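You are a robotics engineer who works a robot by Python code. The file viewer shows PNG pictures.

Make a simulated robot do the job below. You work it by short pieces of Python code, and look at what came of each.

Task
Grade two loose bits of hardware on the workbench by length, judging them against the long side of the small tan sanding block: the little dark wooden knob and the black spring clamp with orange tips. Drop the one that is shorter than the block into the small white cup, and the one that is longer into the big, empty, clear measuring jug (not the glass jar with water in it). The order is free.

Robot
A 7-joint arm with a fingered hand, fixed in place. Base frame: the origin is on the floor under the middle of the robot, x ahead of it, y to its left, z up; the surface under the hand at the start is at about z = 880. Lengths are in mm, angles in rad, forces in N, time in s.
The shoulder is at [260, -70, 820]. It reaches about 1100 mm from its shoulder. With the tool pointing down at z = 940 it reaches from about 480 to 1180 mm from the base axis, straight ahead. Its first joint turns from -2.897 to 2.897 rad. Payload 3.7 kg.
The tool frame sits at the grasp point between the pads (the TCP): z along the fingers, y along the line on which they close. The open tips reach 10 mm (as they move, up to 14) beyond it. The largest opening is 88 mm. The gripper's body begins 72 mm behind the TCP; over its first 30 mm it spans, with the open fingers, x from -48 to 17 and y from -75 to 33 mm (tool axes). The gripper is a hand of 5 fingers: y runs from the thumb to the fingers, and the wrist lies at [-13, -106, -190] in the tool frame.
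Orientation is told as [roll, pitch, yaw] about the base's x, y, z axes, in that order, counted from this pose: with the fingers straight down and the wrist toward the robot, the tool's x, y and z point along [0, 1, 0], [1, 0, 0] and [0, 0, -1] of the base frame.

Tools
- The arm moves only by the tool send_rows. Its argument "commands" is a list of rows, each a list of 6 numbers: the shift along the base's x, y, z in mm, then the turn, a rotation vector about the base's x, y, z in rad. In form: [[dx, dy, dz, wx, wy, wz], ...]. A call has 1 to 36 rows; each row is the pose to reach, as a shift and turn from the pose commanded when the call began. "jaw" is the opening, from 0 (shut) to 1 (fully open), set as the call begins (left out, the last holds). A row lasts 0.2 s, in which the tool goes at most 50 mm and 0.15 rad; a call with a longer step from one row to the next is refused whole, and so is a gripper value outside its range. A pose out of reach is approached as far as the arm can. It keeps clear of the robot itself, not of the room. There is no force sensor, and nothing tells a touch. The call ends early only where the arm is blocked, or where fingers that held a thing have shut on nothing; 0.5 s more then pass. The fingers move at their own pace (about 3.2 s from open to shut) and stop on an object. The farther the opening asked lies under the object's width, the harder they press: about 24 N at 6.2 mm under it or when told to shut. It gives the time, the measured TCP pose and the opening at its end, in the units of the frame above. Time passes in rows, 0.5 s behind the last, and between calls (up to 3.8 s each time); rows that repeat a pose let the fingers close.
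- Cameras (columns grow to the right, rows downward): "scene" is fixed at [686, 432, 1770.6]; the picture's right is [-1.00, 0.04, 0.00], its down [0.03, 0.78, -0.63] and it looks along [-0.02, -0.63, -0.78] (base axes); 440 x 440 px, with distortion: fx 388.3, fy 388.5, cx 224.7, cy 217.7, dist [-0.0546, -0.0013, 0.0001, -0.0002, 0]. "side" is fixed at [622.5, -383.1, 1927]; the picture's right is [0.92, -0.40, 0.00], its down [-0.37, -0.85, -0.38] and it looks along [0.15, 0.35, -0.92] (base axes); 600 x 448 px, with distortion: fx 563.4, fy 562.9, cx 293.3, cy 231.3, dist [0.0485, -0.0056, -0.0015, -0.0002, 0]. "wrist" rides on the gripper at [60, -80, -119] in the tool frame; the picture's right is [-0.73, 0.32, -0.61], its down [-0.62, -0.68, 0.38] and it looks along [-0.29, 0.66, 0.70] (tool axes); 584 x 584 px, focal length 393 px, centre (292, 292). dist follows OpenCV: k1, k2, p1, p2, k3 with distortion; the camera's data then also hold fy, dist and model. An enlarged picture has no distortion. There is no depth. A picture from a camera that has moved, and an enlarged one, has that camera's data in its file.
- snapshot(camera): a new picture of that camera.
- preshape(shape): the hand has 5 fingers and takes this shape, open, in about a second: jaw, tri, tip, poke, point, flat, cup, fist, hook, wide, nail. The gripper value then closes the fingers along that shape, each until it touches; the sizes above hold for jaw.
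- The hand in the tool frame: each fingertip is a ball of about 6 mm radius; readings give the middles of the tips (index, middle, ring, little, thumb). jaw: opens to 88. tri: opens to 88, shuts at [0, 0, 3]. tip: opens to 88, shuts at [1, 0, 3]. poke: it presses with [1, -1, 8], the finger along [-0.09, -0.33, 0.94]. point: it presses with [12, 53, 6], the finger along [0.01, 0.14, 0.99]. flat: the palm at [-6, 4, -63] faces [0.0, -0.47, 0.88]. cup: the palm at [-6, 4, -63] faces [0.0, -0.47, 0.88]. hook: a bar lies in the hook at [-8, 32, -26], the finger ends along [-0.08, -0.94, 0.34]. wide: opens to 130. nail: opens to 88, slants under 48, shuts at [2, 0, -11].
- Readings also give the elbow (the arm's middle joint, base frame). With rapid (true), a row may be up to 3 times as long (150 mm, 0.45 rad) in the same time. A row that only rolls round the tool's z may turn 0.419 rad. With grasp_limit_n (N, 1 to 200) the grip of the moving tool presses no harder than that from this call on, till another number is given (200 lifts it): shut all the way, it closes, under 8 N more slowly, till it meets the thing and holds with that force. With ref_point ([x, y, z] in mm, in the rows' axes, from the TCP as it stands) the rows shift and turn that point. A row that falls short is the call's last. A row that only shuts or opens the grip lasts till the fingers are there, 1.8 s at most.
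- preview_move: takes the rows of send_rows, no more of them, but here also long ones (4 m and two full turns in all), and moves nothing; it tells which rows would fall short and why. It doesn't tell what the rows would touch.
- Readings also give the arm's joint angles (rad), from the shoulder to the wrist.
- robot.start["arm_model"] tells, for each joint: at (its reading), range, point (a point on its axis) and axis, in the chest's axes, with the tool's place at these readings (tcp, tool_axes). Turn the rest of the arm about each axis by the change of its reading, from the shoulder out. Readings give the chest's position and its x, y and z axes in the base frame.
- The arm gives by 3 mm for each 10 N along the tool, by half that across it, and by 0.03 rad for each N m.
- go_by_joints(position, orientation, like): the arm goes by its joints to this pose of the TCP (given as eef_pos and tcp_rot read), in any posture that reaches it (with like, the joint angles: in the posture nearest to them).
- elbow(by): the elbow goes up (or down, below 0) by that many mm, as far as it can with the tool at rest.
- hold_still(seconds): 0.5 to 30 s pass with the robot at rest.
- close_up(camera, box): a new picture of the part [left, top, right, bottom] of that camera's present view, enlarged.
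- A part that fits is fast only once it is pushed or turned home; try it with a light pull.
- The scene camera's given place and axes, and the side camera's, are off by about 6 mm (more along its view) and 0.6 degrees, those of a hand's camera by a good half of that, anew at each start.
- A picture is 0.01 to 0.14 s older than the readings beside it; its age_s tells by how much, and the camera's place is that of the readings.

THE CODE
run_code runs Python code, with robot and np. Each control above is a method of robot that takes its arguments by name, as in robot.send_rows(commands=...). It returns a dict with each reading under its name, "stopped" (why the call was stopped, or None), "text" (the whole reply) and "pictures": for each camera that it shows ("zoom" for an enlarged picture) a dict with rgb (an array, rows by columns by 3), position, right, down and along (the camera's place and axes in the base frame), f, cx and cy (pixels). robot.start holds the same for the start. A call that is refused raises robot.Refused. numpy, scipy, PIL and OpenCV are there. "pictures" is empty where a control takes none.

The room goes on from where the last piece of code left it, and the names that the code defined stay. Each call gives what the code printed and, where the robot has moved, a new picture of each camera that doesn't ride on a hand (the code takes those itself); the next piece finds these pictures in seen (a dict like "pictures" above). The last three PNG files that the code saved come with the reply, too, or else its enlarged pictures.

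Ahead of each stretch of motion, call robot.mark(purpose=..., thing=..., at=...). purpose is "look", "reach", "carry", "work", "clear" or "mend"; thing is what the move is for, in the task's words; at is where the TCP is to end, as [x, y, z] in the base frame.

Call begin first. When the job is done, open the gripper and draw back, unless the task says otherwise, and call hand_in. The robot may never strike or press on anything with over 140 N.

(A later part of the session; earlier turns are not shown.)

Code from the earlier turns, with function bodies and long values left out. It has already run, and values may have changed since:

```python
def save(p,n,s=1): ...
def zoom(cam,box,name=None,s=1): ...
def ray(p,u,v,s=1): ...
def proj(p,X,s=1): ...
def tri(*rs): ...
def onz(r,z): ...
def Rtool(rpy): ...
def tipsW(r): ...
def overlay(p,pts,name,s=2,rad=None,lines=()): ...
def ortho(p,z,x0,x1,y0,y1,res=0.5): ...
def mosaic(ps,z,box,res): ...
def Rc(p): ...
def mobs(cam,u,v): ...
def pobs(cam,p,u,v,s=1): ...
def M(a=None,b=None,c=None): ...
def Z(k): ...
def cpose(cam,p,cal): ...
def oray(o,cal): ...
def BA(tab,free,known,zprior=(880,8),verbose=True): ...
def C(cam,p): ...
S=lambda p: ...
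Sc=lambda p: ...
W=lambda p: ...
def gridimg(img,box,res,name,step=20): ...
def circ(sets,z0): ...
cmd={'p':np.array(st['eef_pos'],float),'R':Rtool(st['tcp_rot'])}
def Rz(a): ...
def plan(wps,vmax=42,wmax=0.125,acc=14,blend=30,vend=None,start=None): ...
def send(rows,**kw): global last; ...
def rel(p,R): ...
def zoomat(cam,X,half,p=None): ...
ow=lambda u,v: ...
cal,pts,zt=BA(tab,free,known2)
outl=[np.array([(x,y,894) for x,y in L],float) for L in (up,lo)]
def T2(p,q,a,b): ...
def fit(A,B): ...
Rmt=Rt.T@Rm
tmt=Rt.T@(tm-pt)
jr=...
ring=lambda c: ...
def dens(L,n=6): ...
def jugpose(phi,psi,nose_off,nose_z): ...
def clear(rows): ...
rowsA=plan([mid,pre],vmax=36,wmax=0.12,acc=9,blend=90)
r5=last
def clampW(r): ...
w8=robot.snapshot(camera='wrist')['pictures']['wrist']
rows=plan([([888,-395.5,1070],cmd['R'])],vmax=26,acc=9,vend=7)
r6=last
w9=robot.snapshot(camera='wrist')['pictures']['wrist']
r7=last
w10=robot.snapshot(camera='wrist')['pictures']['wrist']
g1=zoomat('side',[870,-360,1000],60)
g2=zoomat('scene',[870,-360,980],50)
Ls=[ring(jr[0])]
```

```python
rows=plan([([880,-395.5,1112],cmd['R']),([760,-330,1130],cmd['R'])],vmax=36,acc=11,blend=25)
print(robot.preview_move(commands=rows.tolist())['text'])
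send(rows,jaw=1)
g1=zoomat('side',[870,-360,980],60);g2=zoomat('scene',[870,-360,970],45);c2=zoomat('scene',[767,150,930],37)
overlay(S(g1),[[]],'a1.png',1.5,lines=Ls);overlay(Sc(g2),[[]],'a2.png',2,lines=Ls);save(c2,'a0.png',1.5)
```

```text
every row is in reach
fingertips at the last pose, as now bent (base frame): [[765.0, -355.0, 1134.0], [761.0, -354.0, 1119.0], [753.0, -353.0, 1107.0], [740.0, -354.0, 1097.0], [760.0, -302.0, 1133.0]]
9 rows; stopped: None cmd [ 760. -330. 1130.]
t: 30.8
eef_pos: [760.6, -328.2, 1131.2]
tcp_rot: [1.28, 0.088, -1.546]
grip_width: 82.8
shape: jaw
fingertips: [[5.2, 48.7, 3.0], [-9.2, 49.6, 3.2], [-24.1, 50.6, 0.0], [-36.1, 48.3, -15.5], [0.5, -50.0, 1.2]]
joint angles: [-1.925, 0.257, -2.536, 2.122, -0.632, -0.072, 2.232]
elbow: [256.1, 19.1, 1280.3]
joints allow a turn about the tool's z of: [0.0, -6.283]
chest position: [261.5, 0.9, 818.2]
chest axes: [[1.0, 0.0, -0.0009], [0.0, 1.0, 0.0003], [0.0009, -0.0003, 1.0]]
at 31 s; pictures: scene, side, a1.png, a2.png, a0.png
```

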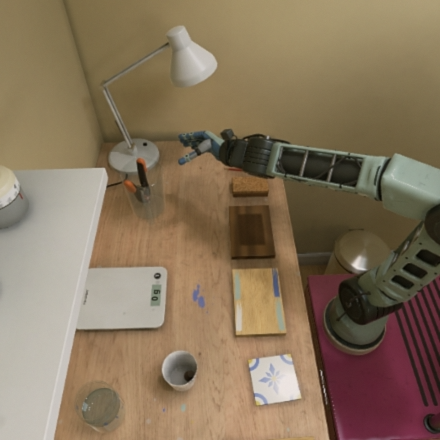

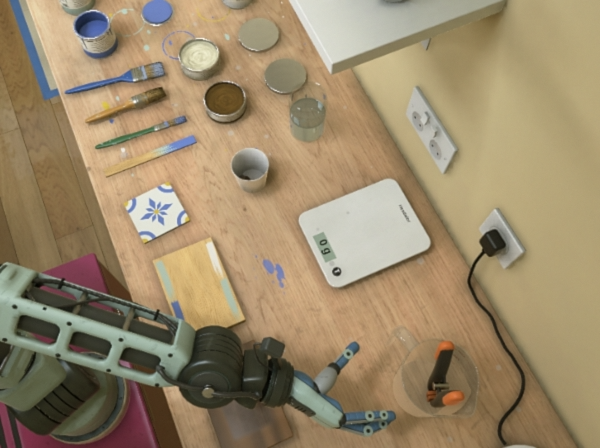

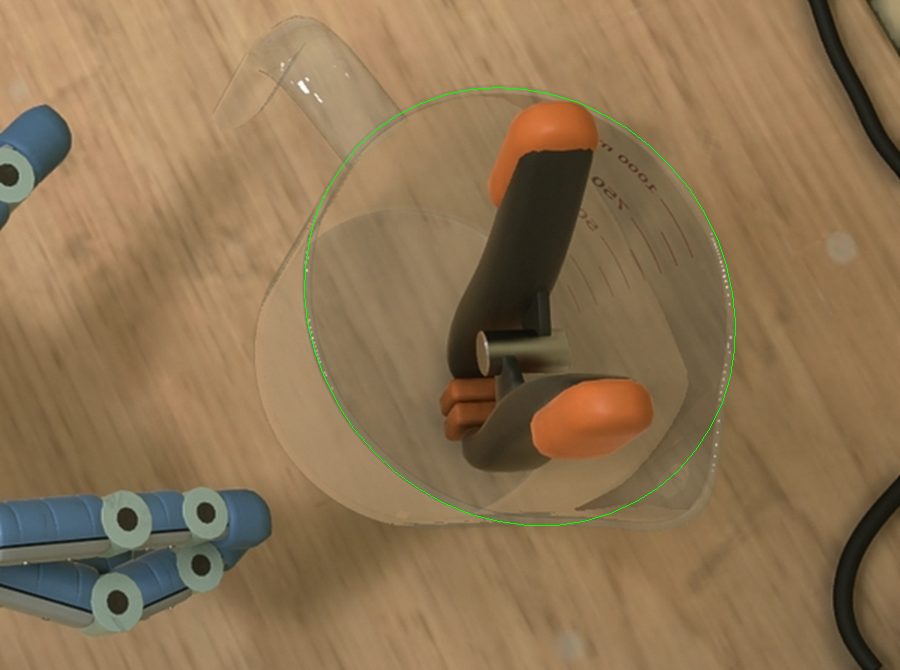

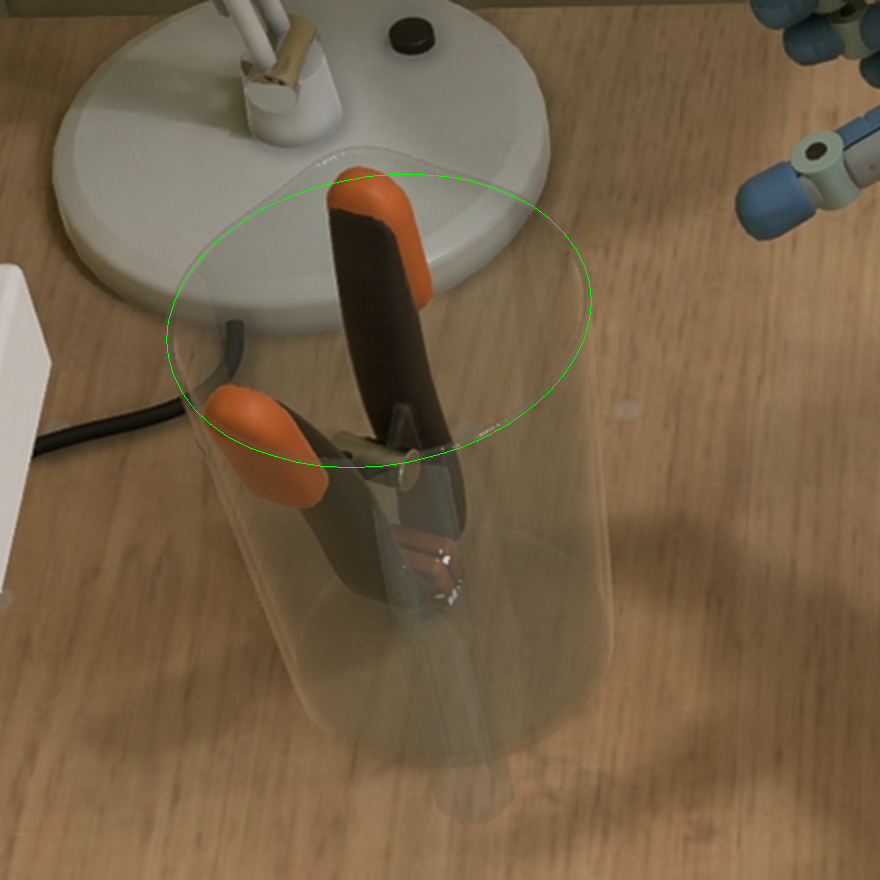

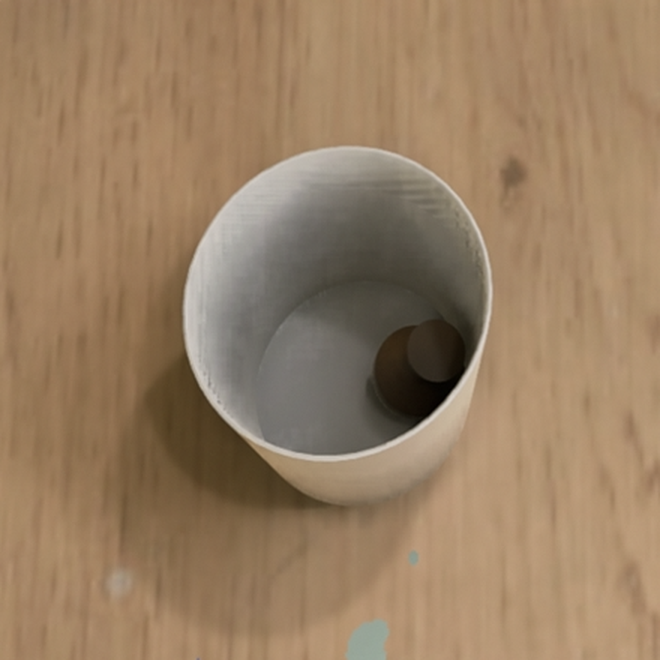

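```python
print('pin',tri(ray(S(g1),484,352,1.5),ray(Sc(g2),409,469,2)))
print('nose',tri(ray(S(g1),443,416,1.5),ray(Sc(g2),458,596,2)))
print('handle tops',tri(ray(S(g1),612,412,1.5),ray(Sc(g2),358,175,2)),tri(ray(S(g1),555,122,1.5),ray(Sc(g2),232,395,2)))
print('cup',onz(ray(Sc(c2),337,303,1.5),951),'was',pts['cuprim'])
```

```text
pin (array([ 883.2, -366.4,  954.7]), array([0.1, 0.1]))
nose (array([ 879.9, -377. ,  885.9]), array([0.3, 0.3]))
handle tops (array([ 884.6, -395.9, 1044.5]), array([2.1, 2.1])) (array([ 913.7, -320.9, 1032. ]), array([2., 2.]))
cup [764.  150.6 951. ] was [767.1 149.9 950.9]
at 31 s; pictures: none, as the robot has not moved
```

Request:
hand_in()

```text
Handed in.
```

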